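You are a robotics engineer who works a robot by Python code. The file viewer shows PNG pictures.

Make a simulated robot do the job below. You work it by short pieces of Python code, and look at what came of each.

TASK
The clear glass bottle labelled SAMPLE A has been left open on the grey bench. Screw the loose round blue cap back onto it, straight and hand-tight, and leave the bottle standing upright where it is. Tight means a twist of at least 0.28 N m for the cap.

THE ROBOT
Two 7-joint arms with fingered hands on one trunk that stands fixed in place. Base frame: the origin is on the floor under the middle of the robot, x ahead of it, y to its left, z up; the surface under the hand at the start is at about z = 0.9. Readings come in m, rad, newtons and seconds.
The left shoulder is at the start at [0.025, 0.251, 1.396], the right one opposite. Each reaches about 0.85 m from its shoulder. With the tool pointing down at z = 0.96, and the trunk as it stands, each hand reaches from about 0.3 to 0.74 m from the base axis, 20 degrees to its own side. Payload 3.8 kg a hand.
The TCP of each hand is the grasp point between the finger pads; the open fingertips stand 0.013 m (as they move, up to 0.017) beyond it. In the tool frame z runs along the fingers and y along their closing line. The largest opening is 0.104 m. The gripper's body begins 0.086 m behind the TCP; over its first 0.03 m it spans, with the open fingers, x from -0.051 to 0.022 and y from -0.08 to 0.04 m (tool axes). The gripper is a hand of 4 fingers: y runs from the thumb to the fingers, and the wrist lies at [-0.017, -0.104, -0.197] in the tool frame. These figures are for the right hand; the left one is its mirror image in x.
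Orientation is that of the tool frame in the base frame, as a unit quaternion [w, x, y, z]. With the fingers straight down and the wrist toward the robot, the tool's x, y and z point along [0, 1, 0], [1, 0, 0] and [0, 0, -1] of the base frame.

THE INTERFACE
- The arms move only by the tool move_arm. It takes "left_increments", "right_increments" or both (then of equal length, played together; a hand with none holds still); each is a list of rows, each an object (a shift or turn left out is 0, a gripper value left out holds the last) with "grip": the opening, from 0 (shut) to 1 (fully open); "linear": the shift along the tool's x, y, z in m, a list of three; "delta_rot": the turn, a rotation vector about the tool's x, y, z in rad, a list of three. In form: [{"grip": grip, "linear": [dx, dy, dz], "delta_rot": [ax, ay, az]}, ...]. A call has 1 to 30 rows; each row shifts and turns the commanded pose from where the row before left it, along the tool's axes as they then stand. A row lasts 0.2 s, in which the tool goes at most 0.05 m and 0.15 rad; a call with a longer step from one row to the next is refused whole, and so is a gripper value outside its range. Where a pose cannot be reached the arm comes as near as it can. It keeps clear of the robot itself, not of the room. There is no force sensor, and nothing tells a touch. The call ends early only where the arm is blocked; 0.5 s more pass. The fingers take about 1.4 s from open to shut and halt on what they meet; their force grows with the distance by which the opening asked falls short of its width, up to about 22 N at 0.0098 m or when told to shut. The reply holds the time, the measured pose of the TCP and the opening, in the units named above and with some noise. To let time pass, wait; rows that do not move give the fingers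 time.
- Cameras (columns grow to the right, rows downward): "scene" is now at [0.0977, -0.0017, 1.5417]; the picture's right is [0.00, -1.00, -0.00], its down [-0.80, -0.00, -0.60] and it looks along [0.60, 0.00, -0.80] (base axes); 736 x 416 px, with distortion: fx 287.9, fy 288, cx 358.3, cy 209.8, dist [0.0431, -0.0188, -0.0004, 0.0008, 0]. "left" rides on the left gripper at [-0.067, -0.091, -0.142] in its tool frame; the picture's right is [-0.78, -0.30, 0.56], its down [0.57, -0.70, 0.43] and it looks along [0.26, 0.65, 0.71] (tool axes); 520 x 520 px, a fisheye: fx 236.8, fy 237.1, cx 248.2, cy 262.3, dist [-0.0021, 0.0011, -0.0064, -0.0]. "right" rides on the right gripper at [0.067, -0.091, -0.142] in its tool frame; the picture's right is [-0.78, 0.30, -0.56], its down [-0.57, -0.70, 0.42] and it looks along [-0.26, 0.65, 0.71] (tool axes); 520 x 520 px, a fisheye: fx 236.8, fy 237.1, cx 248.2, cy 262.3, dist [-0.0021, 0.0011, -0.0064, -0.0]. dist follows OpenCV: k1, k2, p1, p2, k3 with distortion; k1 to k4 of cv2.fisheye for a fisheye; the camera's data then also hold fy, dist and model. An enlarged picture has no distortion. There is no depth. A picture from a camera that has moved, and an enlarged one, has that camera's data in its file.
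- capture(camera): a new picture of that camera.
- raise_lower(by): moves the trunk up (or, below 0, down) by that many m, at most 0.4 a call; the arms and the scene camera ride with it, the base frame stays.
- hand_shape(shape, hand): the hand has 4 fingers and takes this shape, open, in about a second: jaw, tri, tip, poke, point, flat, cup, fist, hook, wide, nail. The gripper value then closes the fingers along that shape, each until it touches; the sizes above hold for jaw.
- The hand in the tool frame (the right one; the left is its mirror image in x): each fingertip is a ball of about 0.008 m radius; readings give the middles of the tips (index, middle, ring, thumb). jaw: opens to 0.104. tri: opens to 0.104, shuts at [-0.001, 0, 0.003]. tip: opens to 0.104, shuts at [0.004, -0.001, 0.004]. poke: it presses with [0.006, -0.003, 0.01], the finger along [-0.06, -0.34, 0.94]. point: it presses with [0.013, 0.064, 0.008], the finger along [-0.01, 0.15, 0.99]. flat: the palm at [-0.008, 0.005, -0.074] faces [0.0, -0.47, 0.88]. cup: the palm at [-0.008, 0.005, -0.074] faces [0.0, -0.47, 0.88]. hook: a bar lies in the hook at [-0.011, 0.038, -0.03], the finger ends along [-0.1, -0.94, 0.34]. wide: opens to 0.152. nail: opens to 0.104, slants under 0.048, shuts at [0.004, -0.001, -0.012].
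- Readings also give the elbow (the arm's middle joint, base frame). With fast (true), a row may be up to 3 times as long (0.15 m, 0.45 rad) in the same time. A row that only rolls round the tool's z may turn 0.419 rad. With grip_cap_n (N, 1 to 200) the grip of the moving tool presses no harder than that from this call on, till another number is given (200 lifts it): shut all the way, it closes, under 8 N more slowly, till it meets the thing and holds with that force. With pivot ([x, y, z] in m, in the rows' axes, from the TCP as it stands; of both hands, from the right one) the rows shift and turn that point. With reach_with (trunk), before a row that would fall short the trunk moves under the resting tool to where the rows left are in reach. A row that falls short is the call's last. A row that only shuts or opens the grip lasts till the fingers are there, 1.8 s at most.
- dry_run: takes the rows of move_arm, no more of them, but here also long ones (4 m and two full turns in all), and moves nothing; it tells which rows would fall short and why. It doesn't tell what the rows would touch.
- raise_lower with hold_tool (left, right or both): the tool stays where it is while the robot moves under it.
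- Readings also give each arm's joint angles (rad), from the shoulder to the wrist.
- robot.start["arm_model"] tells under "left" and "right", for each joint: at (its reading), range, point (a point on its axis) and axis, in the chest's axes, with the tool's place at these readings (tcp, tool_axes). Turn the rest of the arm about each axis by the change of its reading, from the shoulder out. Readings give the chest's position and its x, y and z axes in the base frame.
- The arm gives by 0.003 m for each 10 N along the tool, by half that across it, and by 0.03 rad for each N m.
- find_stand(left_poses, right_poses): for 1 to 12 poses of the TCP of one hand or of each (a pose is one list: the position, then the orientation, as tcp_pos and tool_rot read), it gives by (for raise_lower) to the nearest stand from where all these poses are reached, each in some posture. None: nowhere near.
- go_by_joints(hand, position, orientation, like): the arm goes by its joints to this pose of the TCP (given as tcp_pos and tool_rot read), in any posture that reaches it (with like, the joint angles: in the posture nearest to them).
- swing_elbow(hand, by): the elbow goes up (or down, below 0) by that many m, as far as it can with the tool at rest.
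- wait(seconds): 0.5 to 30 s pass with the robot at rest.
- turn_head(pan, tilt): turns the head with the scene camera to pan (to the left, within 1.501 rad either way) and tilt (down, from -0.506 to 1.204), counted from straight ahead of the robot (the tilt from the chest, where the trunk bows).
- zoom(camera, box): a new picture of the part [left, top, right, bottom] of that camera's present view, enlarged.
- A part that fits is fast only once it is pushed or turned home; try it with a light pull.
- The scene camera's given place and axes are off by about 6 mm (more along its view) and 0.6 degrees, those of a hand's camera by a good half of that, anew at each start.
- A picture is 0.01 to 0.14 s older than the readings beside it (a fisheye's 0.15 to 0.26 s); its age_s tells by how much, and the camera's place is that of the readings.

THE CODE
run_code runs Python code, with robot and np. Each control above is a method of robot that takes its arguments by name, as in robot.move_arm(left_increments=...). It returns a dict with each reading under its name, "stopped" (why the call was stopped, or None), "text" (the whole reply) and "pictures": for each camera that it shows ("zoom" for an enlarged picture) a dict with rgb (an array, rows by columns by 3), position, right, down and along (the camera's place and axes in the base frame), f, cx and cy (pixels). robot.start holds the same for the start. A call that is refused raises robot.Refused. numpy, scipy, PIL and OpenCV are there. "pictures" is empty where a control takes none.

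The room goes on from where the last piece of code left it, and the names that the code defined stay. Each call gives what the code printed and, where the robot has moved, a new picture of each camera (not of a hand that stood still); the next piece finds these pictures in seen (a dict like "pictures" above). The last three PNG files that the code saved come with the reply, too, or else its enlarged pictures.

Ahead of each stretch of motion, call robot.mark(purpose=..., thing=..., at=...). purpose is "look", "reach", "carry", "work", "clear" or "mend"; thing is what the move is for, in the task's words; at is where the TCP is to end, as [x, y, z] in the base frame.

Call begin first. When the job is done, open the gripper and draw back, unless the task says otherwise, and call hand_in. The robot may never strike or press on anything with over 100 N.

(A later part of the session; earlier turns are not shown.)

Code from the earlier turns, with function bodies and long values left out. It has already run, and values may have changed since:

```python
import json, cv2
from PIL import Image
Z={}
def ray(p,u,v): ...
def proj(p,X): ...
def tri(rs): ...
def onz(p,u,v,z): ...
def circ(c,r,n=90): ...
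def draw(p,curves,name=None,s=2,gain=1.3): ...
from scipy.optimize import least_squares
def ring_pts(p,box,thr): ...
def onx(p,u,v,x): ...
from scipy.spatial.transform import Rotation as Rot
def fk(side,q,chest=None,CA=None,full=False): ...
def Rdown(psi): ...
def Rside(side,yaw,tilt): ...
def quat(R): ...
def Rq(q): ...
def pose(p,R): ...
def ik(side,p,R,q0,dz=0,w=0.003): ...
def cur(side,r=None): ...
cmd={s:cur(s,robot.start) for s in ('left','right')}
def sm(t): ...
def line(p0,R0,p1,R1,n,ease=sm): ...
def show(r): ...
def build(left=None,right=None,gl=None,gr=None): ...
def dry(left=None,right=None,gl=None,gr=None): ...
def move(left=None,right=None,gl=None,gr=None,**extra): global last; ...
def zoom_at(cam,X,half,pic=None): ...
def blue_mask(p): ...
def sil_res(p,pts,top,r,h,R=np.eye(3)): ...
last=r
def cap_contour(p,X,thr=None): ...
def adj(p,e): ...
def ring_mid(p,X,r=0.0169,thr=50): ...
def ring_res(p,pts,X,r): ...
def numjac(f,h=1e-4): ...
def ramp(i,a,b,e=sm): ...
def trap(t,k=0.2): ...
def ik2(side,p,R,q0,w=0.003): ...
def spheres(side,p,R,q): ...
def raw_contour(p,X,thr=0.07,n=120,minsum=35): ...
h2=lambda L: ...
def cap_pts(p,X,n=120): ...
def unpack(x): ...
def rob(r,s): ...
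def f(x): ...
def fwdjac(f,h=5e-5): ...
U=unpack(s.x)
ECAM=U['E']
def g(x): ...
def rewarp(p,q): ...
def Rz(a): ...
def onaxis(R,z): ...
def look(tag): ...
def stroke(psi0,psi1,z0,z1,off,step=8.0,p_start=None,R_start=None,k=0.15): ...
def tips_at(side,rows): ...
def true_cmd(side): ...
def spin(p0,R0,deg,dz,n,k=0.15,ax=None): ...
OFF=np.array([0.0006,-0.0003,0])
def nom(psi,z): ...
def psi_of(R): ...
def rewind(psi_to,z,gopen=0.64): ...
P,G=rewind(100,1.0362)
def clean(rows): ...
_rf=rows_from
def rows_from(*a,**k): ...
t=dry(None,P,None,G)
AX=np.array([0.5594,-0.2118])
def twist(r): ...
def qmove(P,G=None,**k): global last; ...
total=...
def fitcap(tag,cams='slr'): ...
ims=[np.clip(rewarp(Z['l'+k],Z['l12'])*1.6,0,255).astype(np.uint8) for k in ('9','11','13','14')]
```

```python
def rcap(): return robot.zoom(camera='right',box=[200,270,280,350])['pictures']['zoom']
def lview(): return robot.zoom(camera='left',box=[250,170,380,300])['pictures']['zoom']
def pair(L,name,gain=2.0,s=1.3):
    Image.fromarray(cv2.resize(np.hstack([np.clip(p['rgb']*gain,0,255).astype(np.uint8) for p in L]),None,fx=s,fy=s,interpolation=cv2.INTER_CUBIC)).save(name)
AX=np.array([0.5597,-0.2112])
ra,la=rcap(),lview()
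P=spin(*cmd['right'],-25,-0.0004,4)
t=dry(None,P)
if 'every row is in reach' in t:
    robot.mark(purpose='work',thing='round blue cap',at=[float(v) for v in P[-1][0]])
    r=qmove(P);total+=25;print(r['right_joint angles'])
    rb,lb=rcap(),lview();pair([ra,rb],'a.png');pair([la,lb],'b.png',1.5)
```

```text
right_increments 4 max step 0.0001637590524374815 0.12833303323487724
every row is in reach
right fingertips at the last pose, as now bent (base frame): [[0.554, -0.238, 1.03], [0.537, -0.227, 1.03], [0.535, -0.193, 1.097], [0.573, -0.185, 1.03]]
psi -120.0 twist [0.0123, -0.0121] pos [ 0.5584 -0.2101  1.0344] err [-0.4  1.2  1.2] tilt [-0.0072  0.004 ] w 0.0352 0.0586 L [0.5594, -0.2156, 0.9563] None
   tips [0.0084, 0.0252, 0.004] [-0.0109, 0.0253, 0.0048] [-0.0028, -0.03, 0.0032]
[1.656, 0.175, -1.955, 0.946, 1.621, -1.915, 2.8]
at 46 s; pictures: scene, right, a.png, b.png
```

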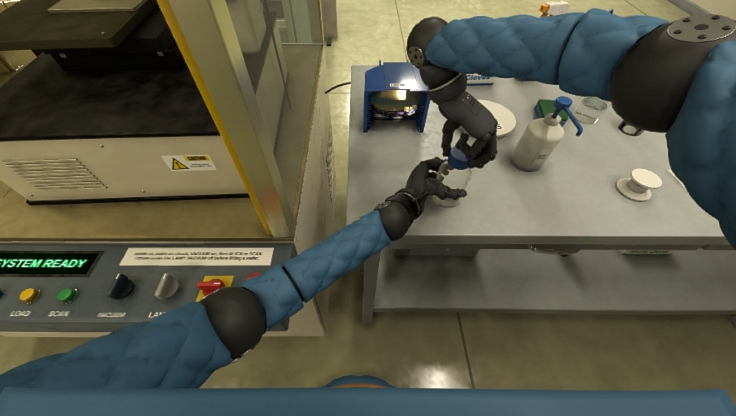

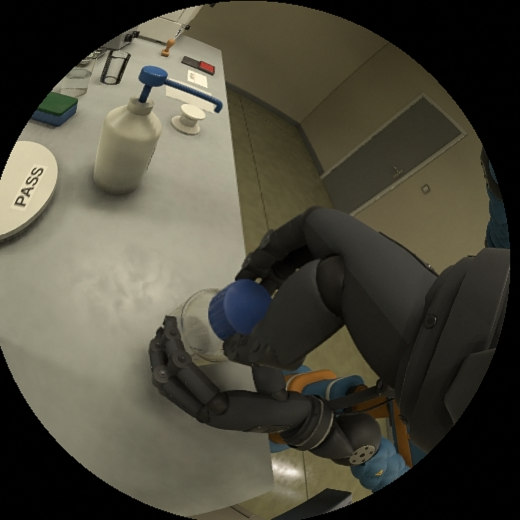

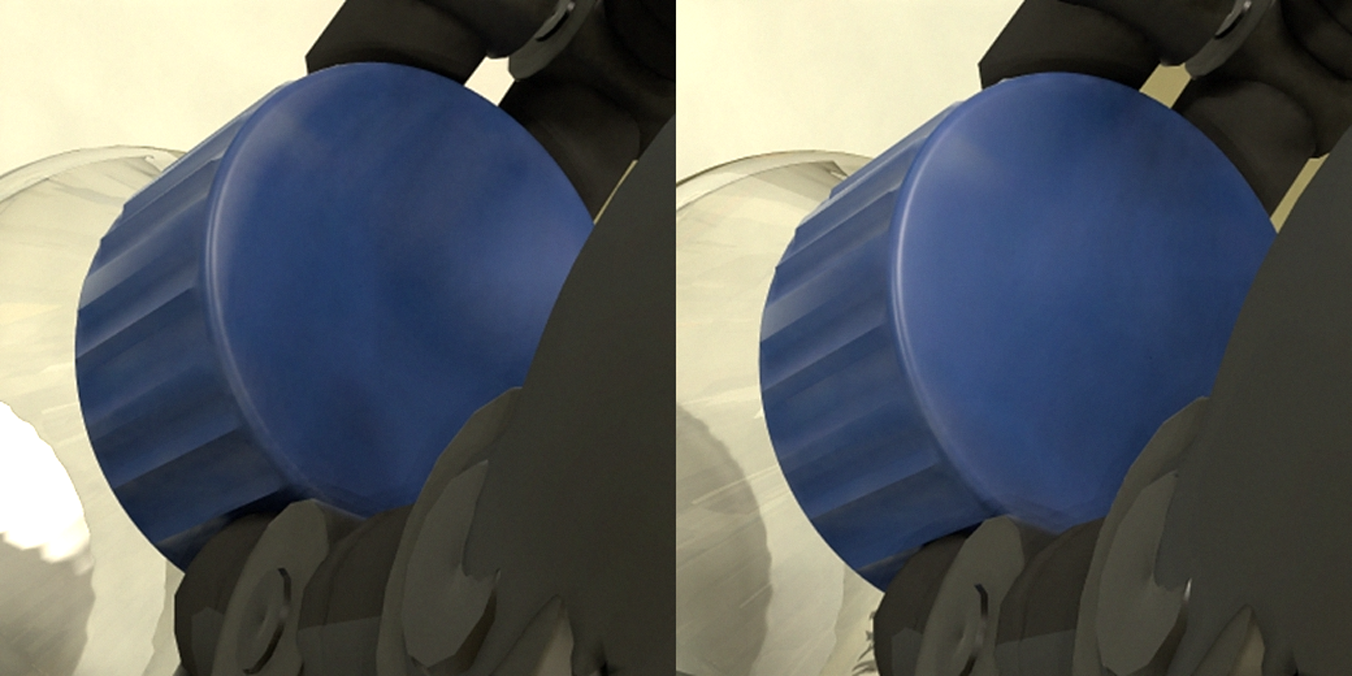

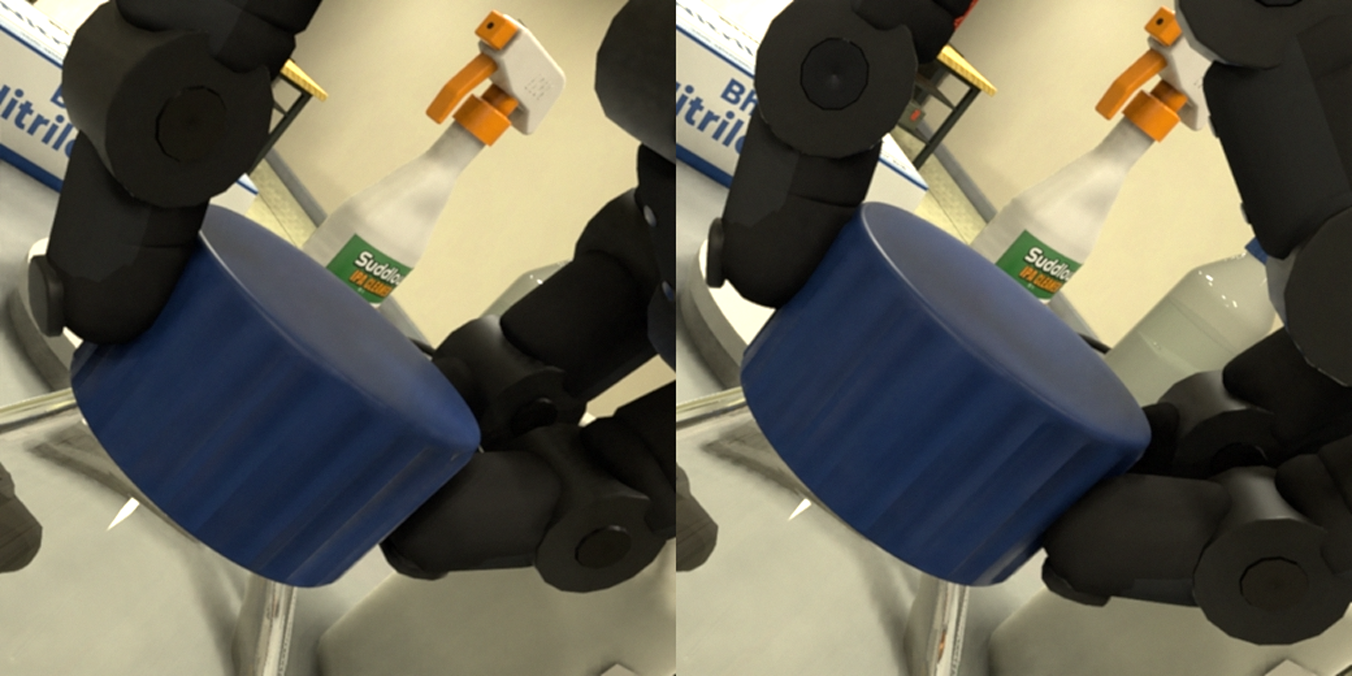

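```python
P=[cmd['right']]+spin(*cmd['right'],-9,0,3)
t=dry(None,P)
if 'every row is in reach' in t:
    robot.mark(purpose='work',thing='round blue cap',at=[float(v) for v in P[-1][0]])
    r=qmove(P,[0.0]*4,grip_cap_n=200);total+=9;print(r['right_joint angles'],r['left_joint angles'],r['left_fingertips']);show(r)
    rc,lc=rcap(),lview();pair([rb,rc],'a.png');pair([lb,lc],'b.png',1.5)
    Z['s15']=zoom_at('scene',np.r_[AX,0.99],42);Image.fromarray(np.clip(Z['s15']['rgb']*1.4,0,255).astype(np.uint8)).save('c.png')
```

```text
right_increments 4 max step 5.470718225167683e-05 0.06159985595274107
every row is in reach
right fingertips at the last pose, as now bent (base frame): [[0.55, -0.236, 1.03], [0.535, -0.224, 1.029], [0.538, -0.189, 1.097], [0.575, -0.186, 1.03]]
psi -129.0 twist [0.0163, -0.0125] pos [ 0.5595 -0.2106  1.0333] err [0.7 0.6 0.1] tilt [-0.0012  0.0026] w 0.0345 0.0583 L [0.5594, -0.2157, 0.956] None
   tips [0.0084, 0.0252, 0.004] [-0.0109, 0.0253, 0.0048] [-0.0012, -0.0288, 0.003]
[1.63, 0.145, -1.925, 0.829, 1.66, -1.953, 2.873] [0.614, -0.166, -0.969, 1.068, -0.421, -0.361, 2.197] [[-0.0097, 0.0354, 0.0043], [0.0111, 0.0395, 0.0045], [0.0331, 0.0391, 0.0009], [-0.0001, -0.038, 0.0027]]
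left pos [ 0.5594 -0.2157  0.956 ] err mm [-0.6 -1.1 -2. ] rot err [ 0.0008  0.005  -0.0125] w 0.0583 elbow [0.2209, 0.1764, 1.048] q [0.614, -0.166, -0.969, 1.068, -0.421, -0.361, 2.197]
right pos [ 0.5595 -0.2106  1.0333] err mm [0.7 0.6 0.1] rot err [-0.0012  0.0026  0.0163] w 0.0345 elbow [0.3566, -0.2695, 1.2963] q [1.63, 0.145, -1.925, 0.829, 1.66, -1.953, 2.873]
clock 47.5 chest [0.0192, -0.0016, 1.3016] stopped None
at 47 s; pictures: scene, right, a.png, b.png, c.png
```

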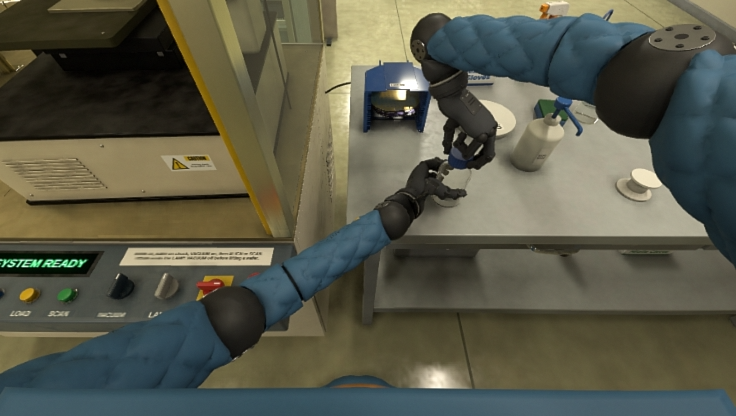

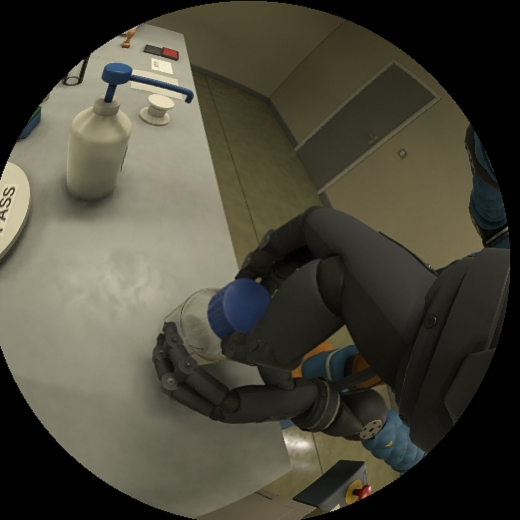

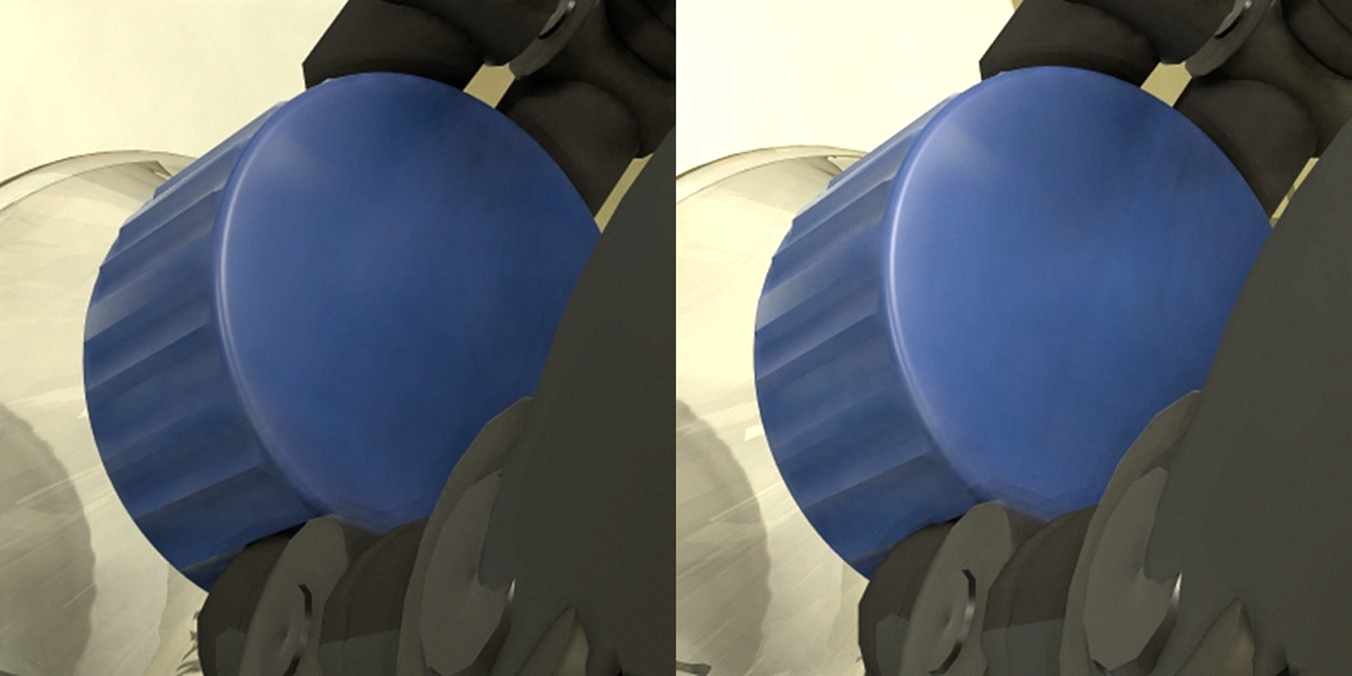

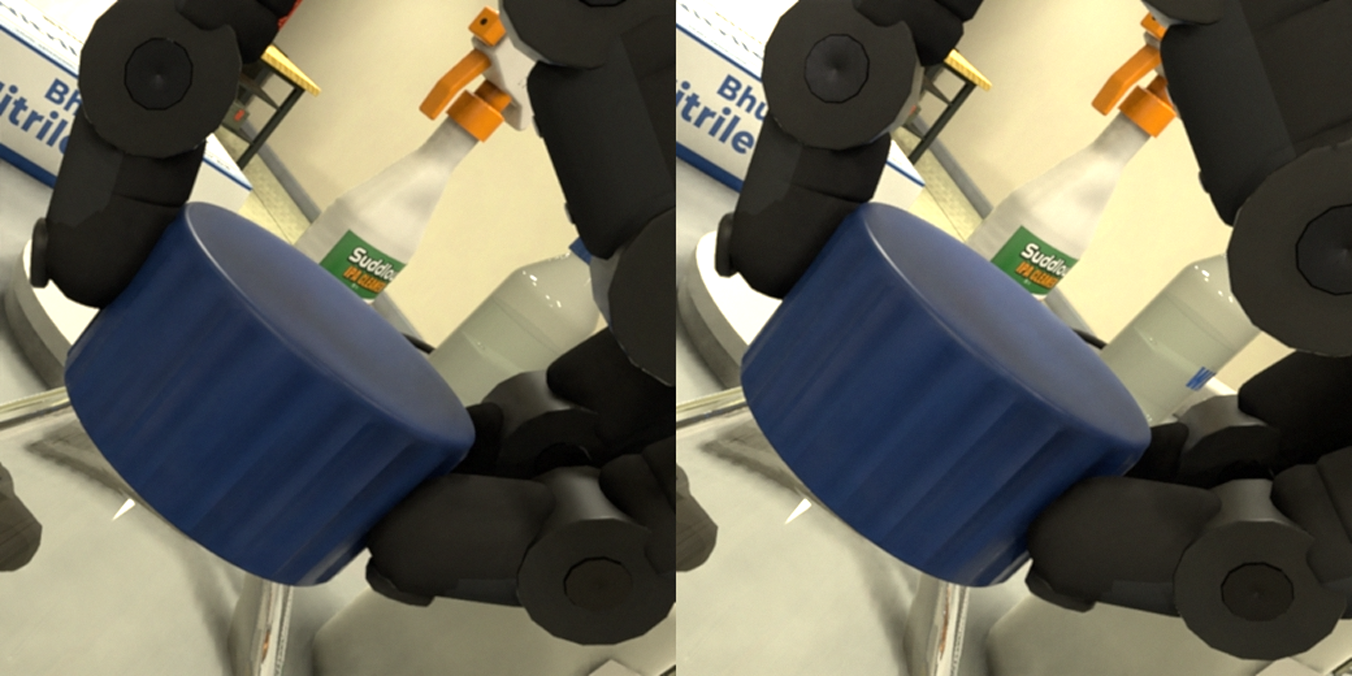

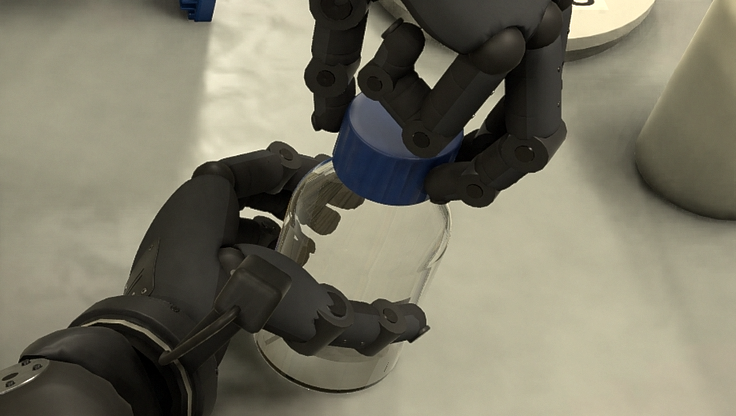

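```python
def crop(p,X,half=95,s=4):
    u,v=proj(adj(p,ECAM['s']),X)[0];A=np.array([[1/s,0,u-half],[0,1/s,v-half*0.6]])
    im=cv2.warpAffine(p['rgb'],A,(int(2*half*s),int(1.2*half*s)),flags=cv2.INTER_CUBIC|cv2.WARP_INVERSE_MAP)
    return np.clip(im*1.8,0,255).astype(np.uint8)
X=np.r_[0.535,-0.215,0.94]
ims=[crop(Z[k],X) for k in ('s7','s13','s14','s15')]
Image.fromarray(np.vstack([np.hstack(ims[:2]),np.hstack(ims[2:])])).save('a.png')
CH=np.array(last['chest position']);CA=np.array(last['chest axes']).T
for s_ in ('left','right'):
    p,R=fk(s_,last[s_+'_joint angles'],CH,CA);pm,Rm=cur(s_)
    print(s_,pm-p,Rot.from_matrix(Rm@R.T).as_rotvec())
for s_ in ('left','right'):
    p,R=fk(s_,robot.start[s_+'_joint angles']);pm,Rm=cur(s_,robot.start)
    print('start',s_,pm-p,Rot.from_matrix(Rm@R.T).as_rotvec())
pcl,Rcl=true_cmd('left');pcr,Rcr=true_cmd('right')
print('left true err',cur('left')[0]-pcl,Rot.from_matrix(cur('left')[1]@Rcl.T).as_rotvec(),'cmd off',Rot.from_matrix(Rcl@cmd['left'][1].T).as_rotvec())
print('right true err',cur('right')[0]-pcr,Rot.from_matrix(cur('right')[1]@Rcr.T).as_rotvec(),'cmd off',pcr-cmd['right'][0],Rot.from_matrix(Rcr@cmd['right'][1].T).as_rotvec())
zl=robot.zoom(camera='left',box=[150,250,330,430])['pictures']['zoom'];pair([zl],'b.png',1.6,1.6)
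```

```text
left [ 0.0017 -0.0016 -0.0038] [0.002  0.0041 0.0022]
right [ 0.0028 -0.0007 -0.0039] [0.0014 0.0043 0.0003]
start left [ 0.0032 -0.0014 -0.0031] [0.0015 0.0016 0.001 ]
start right [ 0.0026 -0.0007 -0.0037] [-0.0002  0.0029 -0.0002]
left true err [-0.0013 -0.0011 -0.0017] [ 0.0018  0.005  -0.0123] cmd off [-0.001   0.0001 -0.0002]
right true err [ 0.0006  0.0005 -0.0003] [-0.0002  0.0026  0.0133] cmd off [0.0001 0.0001 0.0004] [-0.001 -0.     0.003]
at 47 s; pictures: scene, a.png, b.png
```

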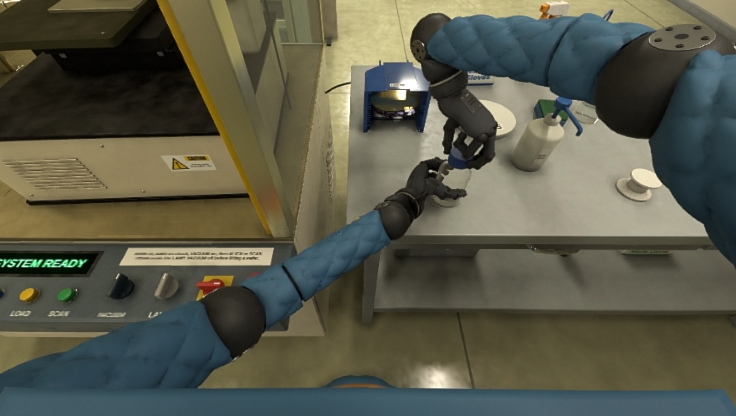

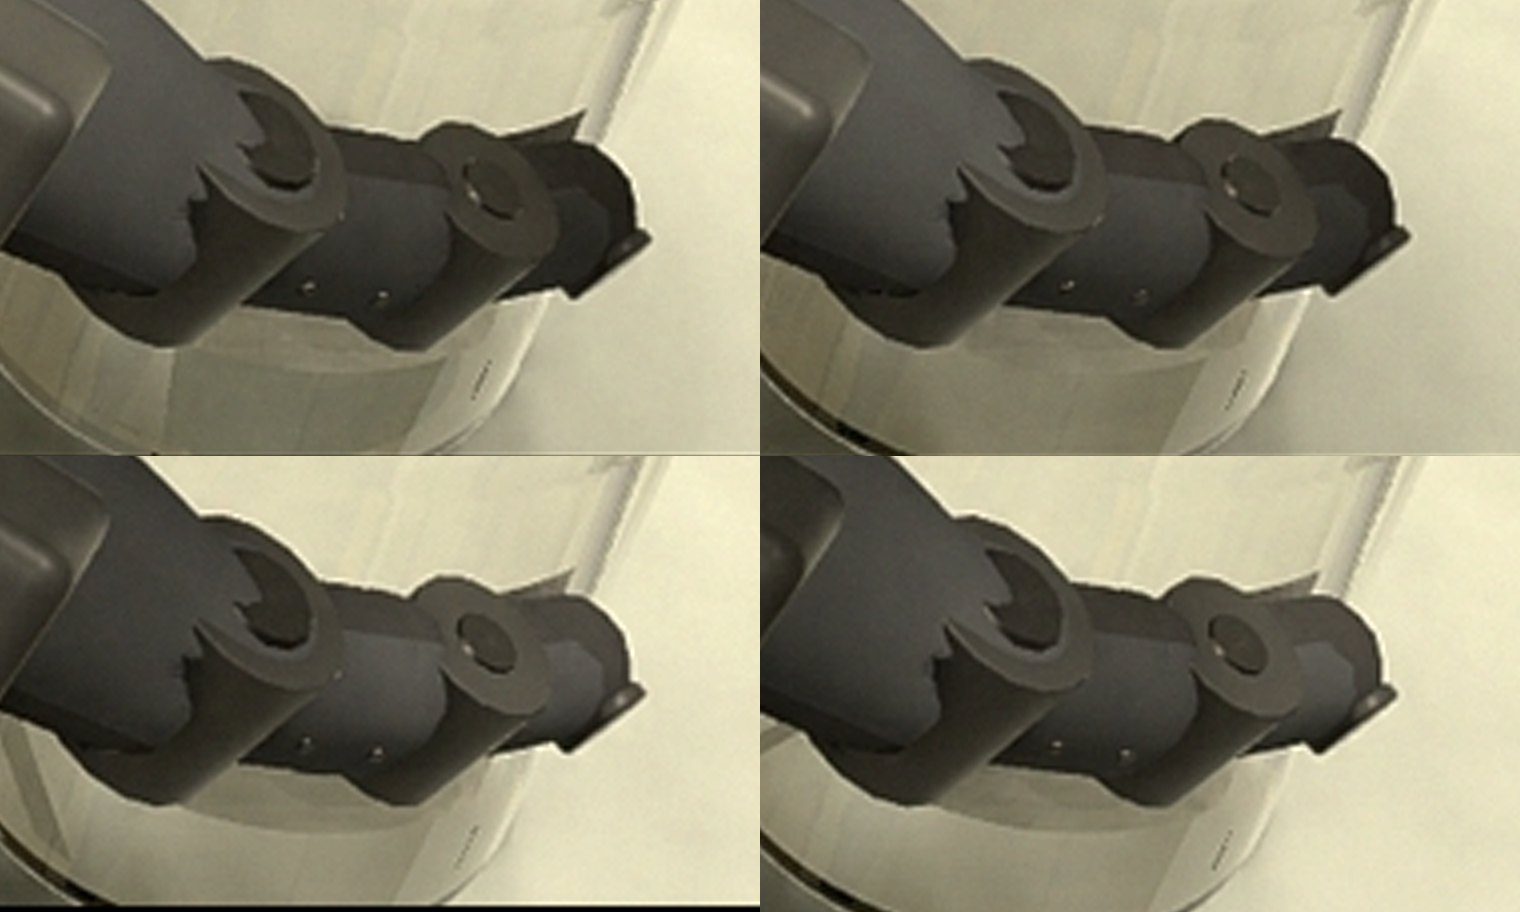

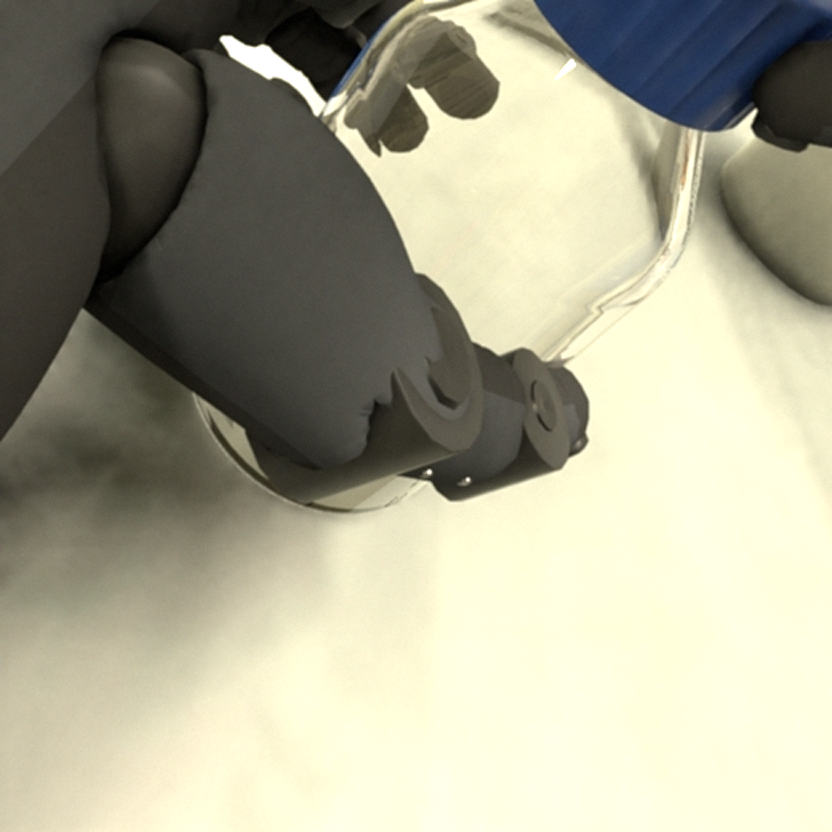

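```python
from scipy.ndimage import map_coordinates,gaussian_filter1d
def unwrap(p,psi,cam='r'):
    q=adj(p,ECAM[cam]);pts=cap_pts(p,np.r_[AX,1.03])
    g=lambda x:np.r_[rob(sil_res(q,pts,x,U['r'],U['h'])*0.16/q['f']*1000,0.3),(x[2]-1.0398)/0.0005]
    c=least_squares(g,np.r_[AX,1.04],jac=numjac(g),x_scale=0.001).x
    a=np.radians(psi+np.arange(20,220,0.25));G=p['rgb'].astype(float).mean(2);out=[]
    for rr,dz in [(r_,0) for r_ in np.linspace(0.010,0.022,40)]+[(0.0230,d) for d in np.linspace(0.002,0.023,60)]:
        uv=proj(q,c+np.stack([rr*np.cos(a),rr*np.sin(a),0*a-dz],1));out.append(map_coordinates(G,uv.T[::-1],order=1))
    return np.array(out),c
W=[]
for p,psi in ((ra,-95),(rb,-120),(rc,-129)):
    w,c=unwrap(p,psi);print(c);W.append(w)
def enh(w):
    d=w-gaussian_filter1d(w,50,axis=1);return np.clip(128+d*14,0,255).astype(np.uint8)
im=np.vstack([np.vstack([enh(w),np.zeros((3,w.shape[1]),np.uint8)]) for w in W])
im=cv2.cvtColor(cv2.resize(im,None,fx=1.8,fy=2.5),cv2.COLOR_GRAY2RGB)
for k in range(0,200,10): im[::6,int(k*4*1.8)]=(255,0,0)
Image.fromarray(im).save('a.png')
prof=[(w[50:95].mean(0)-gaussian_filter1d(w[50:95].mean(0),25))[200:520] for w in W]
a=np.arange(320)*0.25
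for pr_ in prof:
    per=np.arange(8,22,0.25);amp=[abs((pr_*np.hanning(320)*np.exp(-2j*np.pi*a/T)).sum()) for T in per];print('period',per[np.argmax(amp)],'phase15',np.angle((pr_*np.hanning(320)*np.exp(-2j*np.pi*a/15)).sum())/2/np.pi*-15)
```

```text
[ 0.5596 -0.2101  1.0403]
[ 0.5584 -0.2091  1.0405]
[ 0.5589 -0.2091  1.0401]
period 17.0 phase15 0.9845419928610718
period 17.0 phase15 6.822711573348335
period 17.25 phase15 5.74184414818625
at 47 s; pictures: a.png
```

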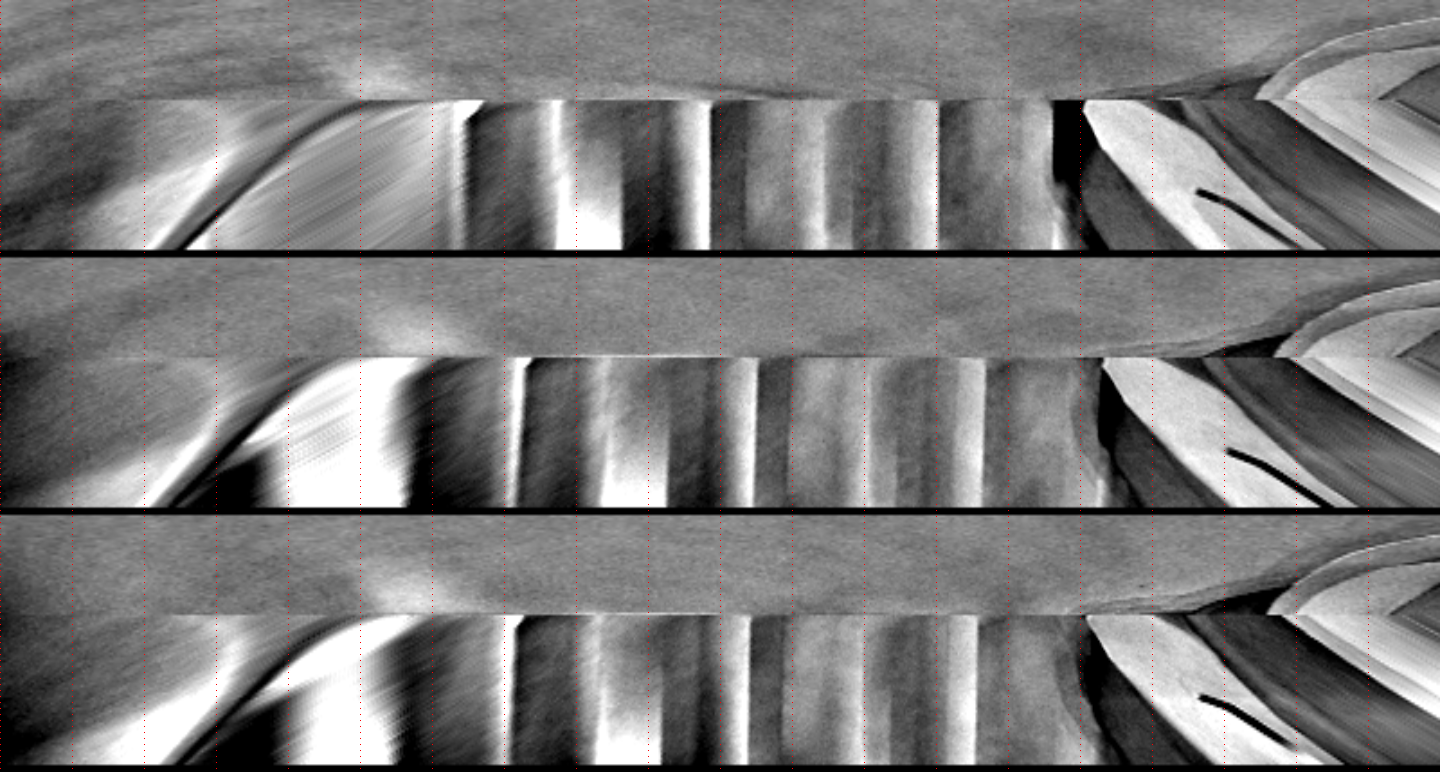

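```python
cmd['right']=(pcr,Rcr);cmd['left']=(pcl,Rcl)
AX=np.array([0.5597,-0.2107])
P,G=rewind(-60,1.0340,0.6)
t=dry(None,P,None,G)
if 'every row is in reach' in t:
    robot.mark(purpose='work',thing='round blue cap',at=[float(v) for v in P[-1][0]])
    r=qmove(P,G);print(r['right_joint angles'])
    look('16');print(fitcap('16'))
```

```text
right_increments 7 max step 0.0005621685086497731 0.2522152163814195
every row is in reach
right fingertips at the last pose, as now bent (base frame): [[0.58, -0.228, 1.03], [0.562, -0.238, 1.03], [0.531, -0.223, 1.098], [0.544, -0.187, 1.031]]
psi -60.0 twist [0.0066, 0.0027] pos [ 0.5587 -0.2113  1.0344] err [-0.6 -0.   0.4] tilt [-0.003   0.0033] w 0.0612 0.0576 L [0.5598, -0.2159, 0.9563] None
   tips [0.0108, 0.0393, 0.0038] [-0.0111, 0.0388, 0.0042] [-0.0005, -0.0398, 0.0027]
[1.794, 0.421, -2.061, 1.595, 1.21, -1.55, 2.255]
[ 0.5594 -0.2084  1.0406 -0.0081  0.0075]
at 50 s; pictures: scene, right, a.png, b.png, c.png
```

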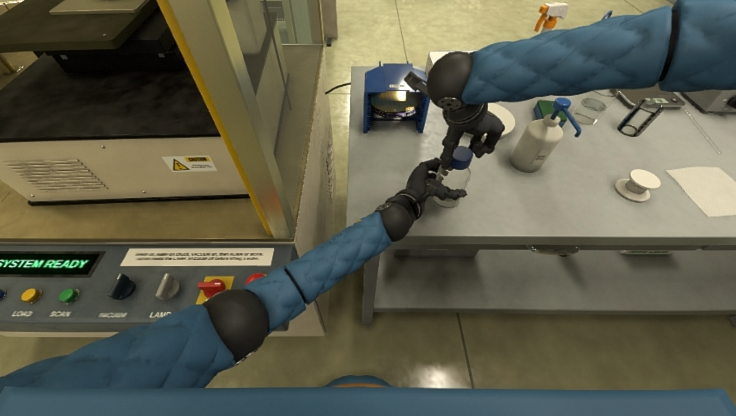

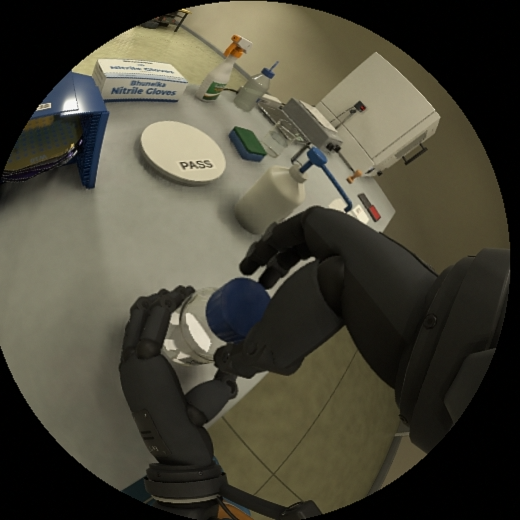

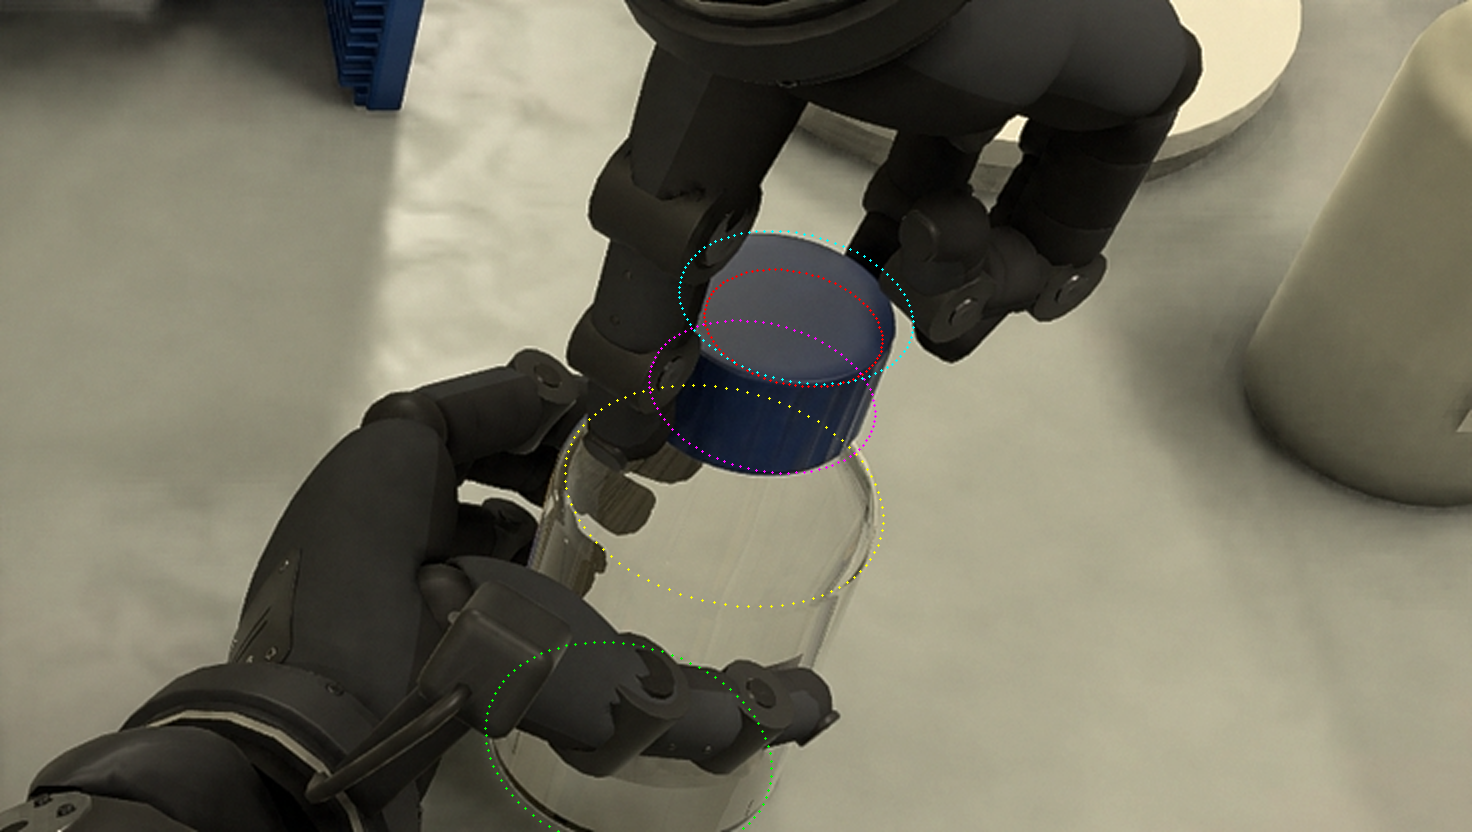

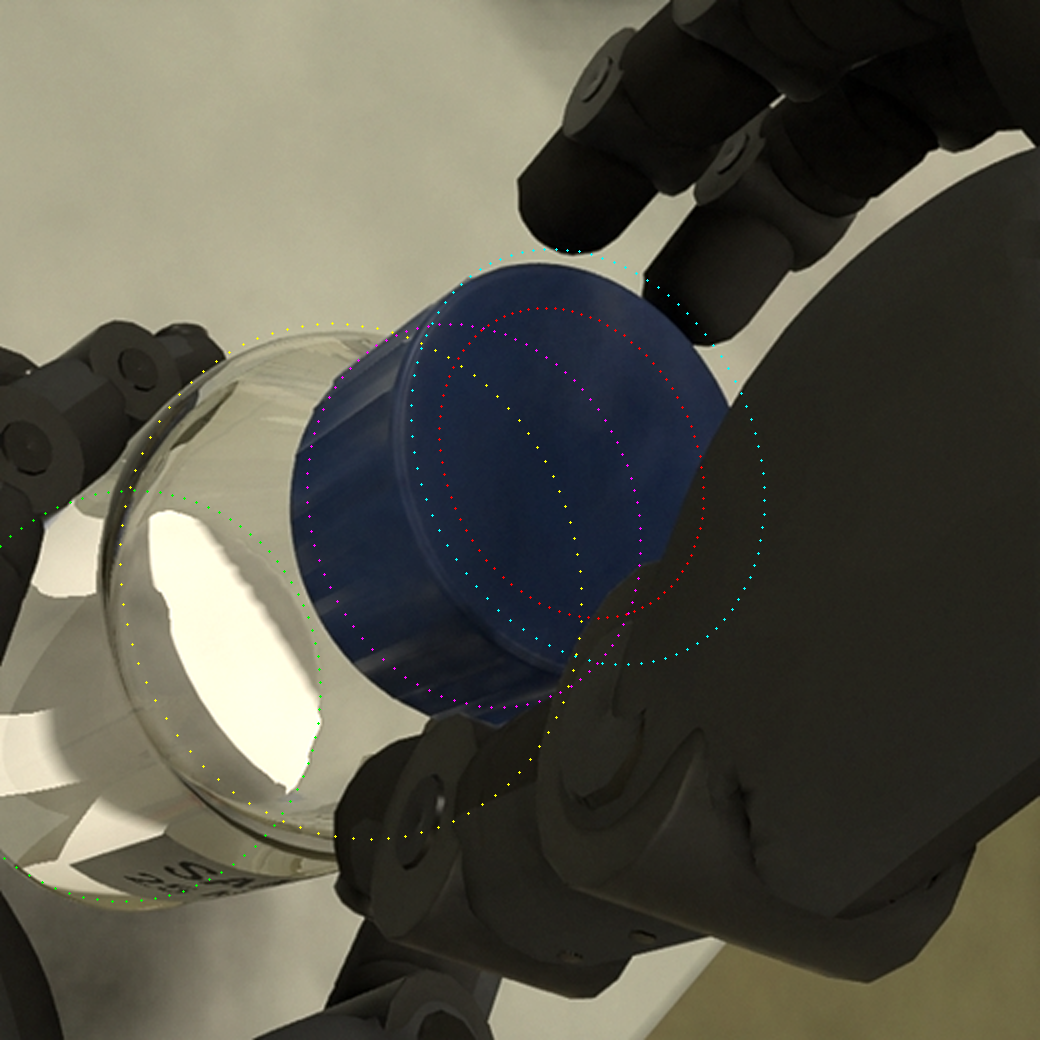

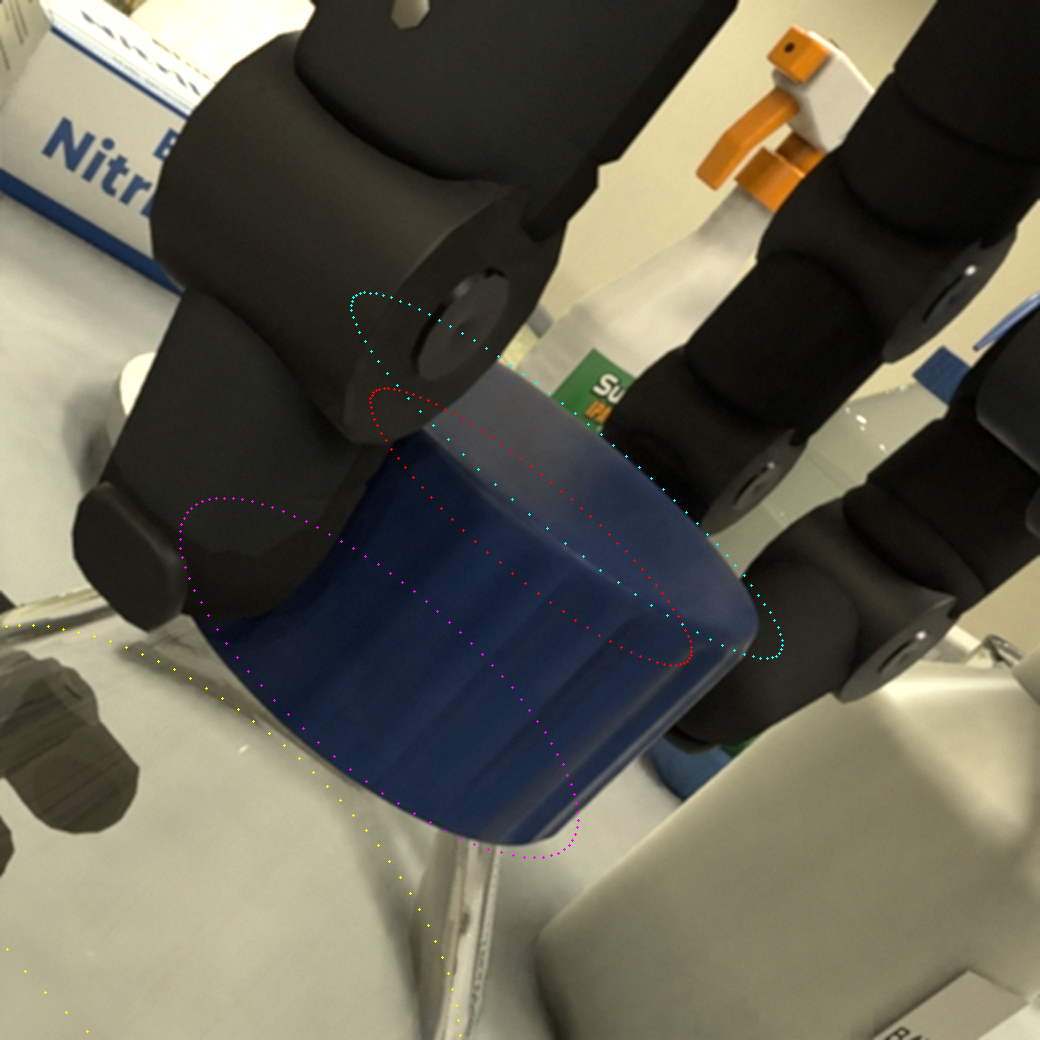

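```python
AX=np.array([0.5597,-0.2097])
p0,R0=cmd['right']
robot.mark(purpose='work',thing='round blue cap',at=[float(AX[0]),float(AX[1]),1.034])
r=qmove([(p0+[0.0003,0.001,0],R0)]*2,[0.5,0.0]);base=twist(r)
RC=[(rcap(),psi_of(cmd['right'][1]))];LC=[lview()]
r=qmove(spin(*cmd['right'],-20,-0.0003,4));RC.append((rcap(),psi_of(cmd['right'][1])));LC.append(lview())
def ribs(RC,name='a.png'):
    W=[unwrap(p,psi)[0] for p,psi in RC]
    im=np.vstack([np.vstack([enh(w),np.zeros((3,w.shape[1]),np.uint8)]) for w in W])
    im=cv2.cvtColor(cv2.resize(im,None,fx=1.8,fy=2.0),cv2.COLOR_GRAY2RGB)
    for k in range(0,200,10): im[::6,int(k*4*1.8)]=(255,0,0)
    Image.fromarray(im).save(name)
ribs(RC);pair([x[0] for x in RC],'b.png',2.2)
Z['s17']=zoom_at('scene',np.r_[AX,0.99],42)
Image.fromarray(np.hstack([crop(Z[k],X) for k in ('s16','s17')])).save('c.png')
```

```text
psi -60.0 twist [0.0022, 0.0027] pos [ 0.5601 -0.2109  1.0344] err [ 0.5 -0.6  0.4] tilt [-0.0005  0.0019] w 0.0389 0.0576 L [0.5598, -0.2157, 0.9563] None
   tips [0.0091, 0.027, 0.0038] [-0.0111, 0.0248, 0.0044] [0.0004, -0.0303, 0.0031]
psi -80.0 twist [0.0158, -0.0198] pos [ 0.561  -0.2102  1.0338] err [1.6 0.  0.1] tilt [ 0.0003 -0.004 ] w 0.0333 0.0575 L [0.5601, -0.2159, 0.9581] None
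   tips [0.009, 0.0243, 0.0034] [-0.0111, 0.0248, 0.0044] [-0.0077, -0.0287, 0.0022]
at 53 s; pictures: scene, right, a.png, b.png, c.png
```

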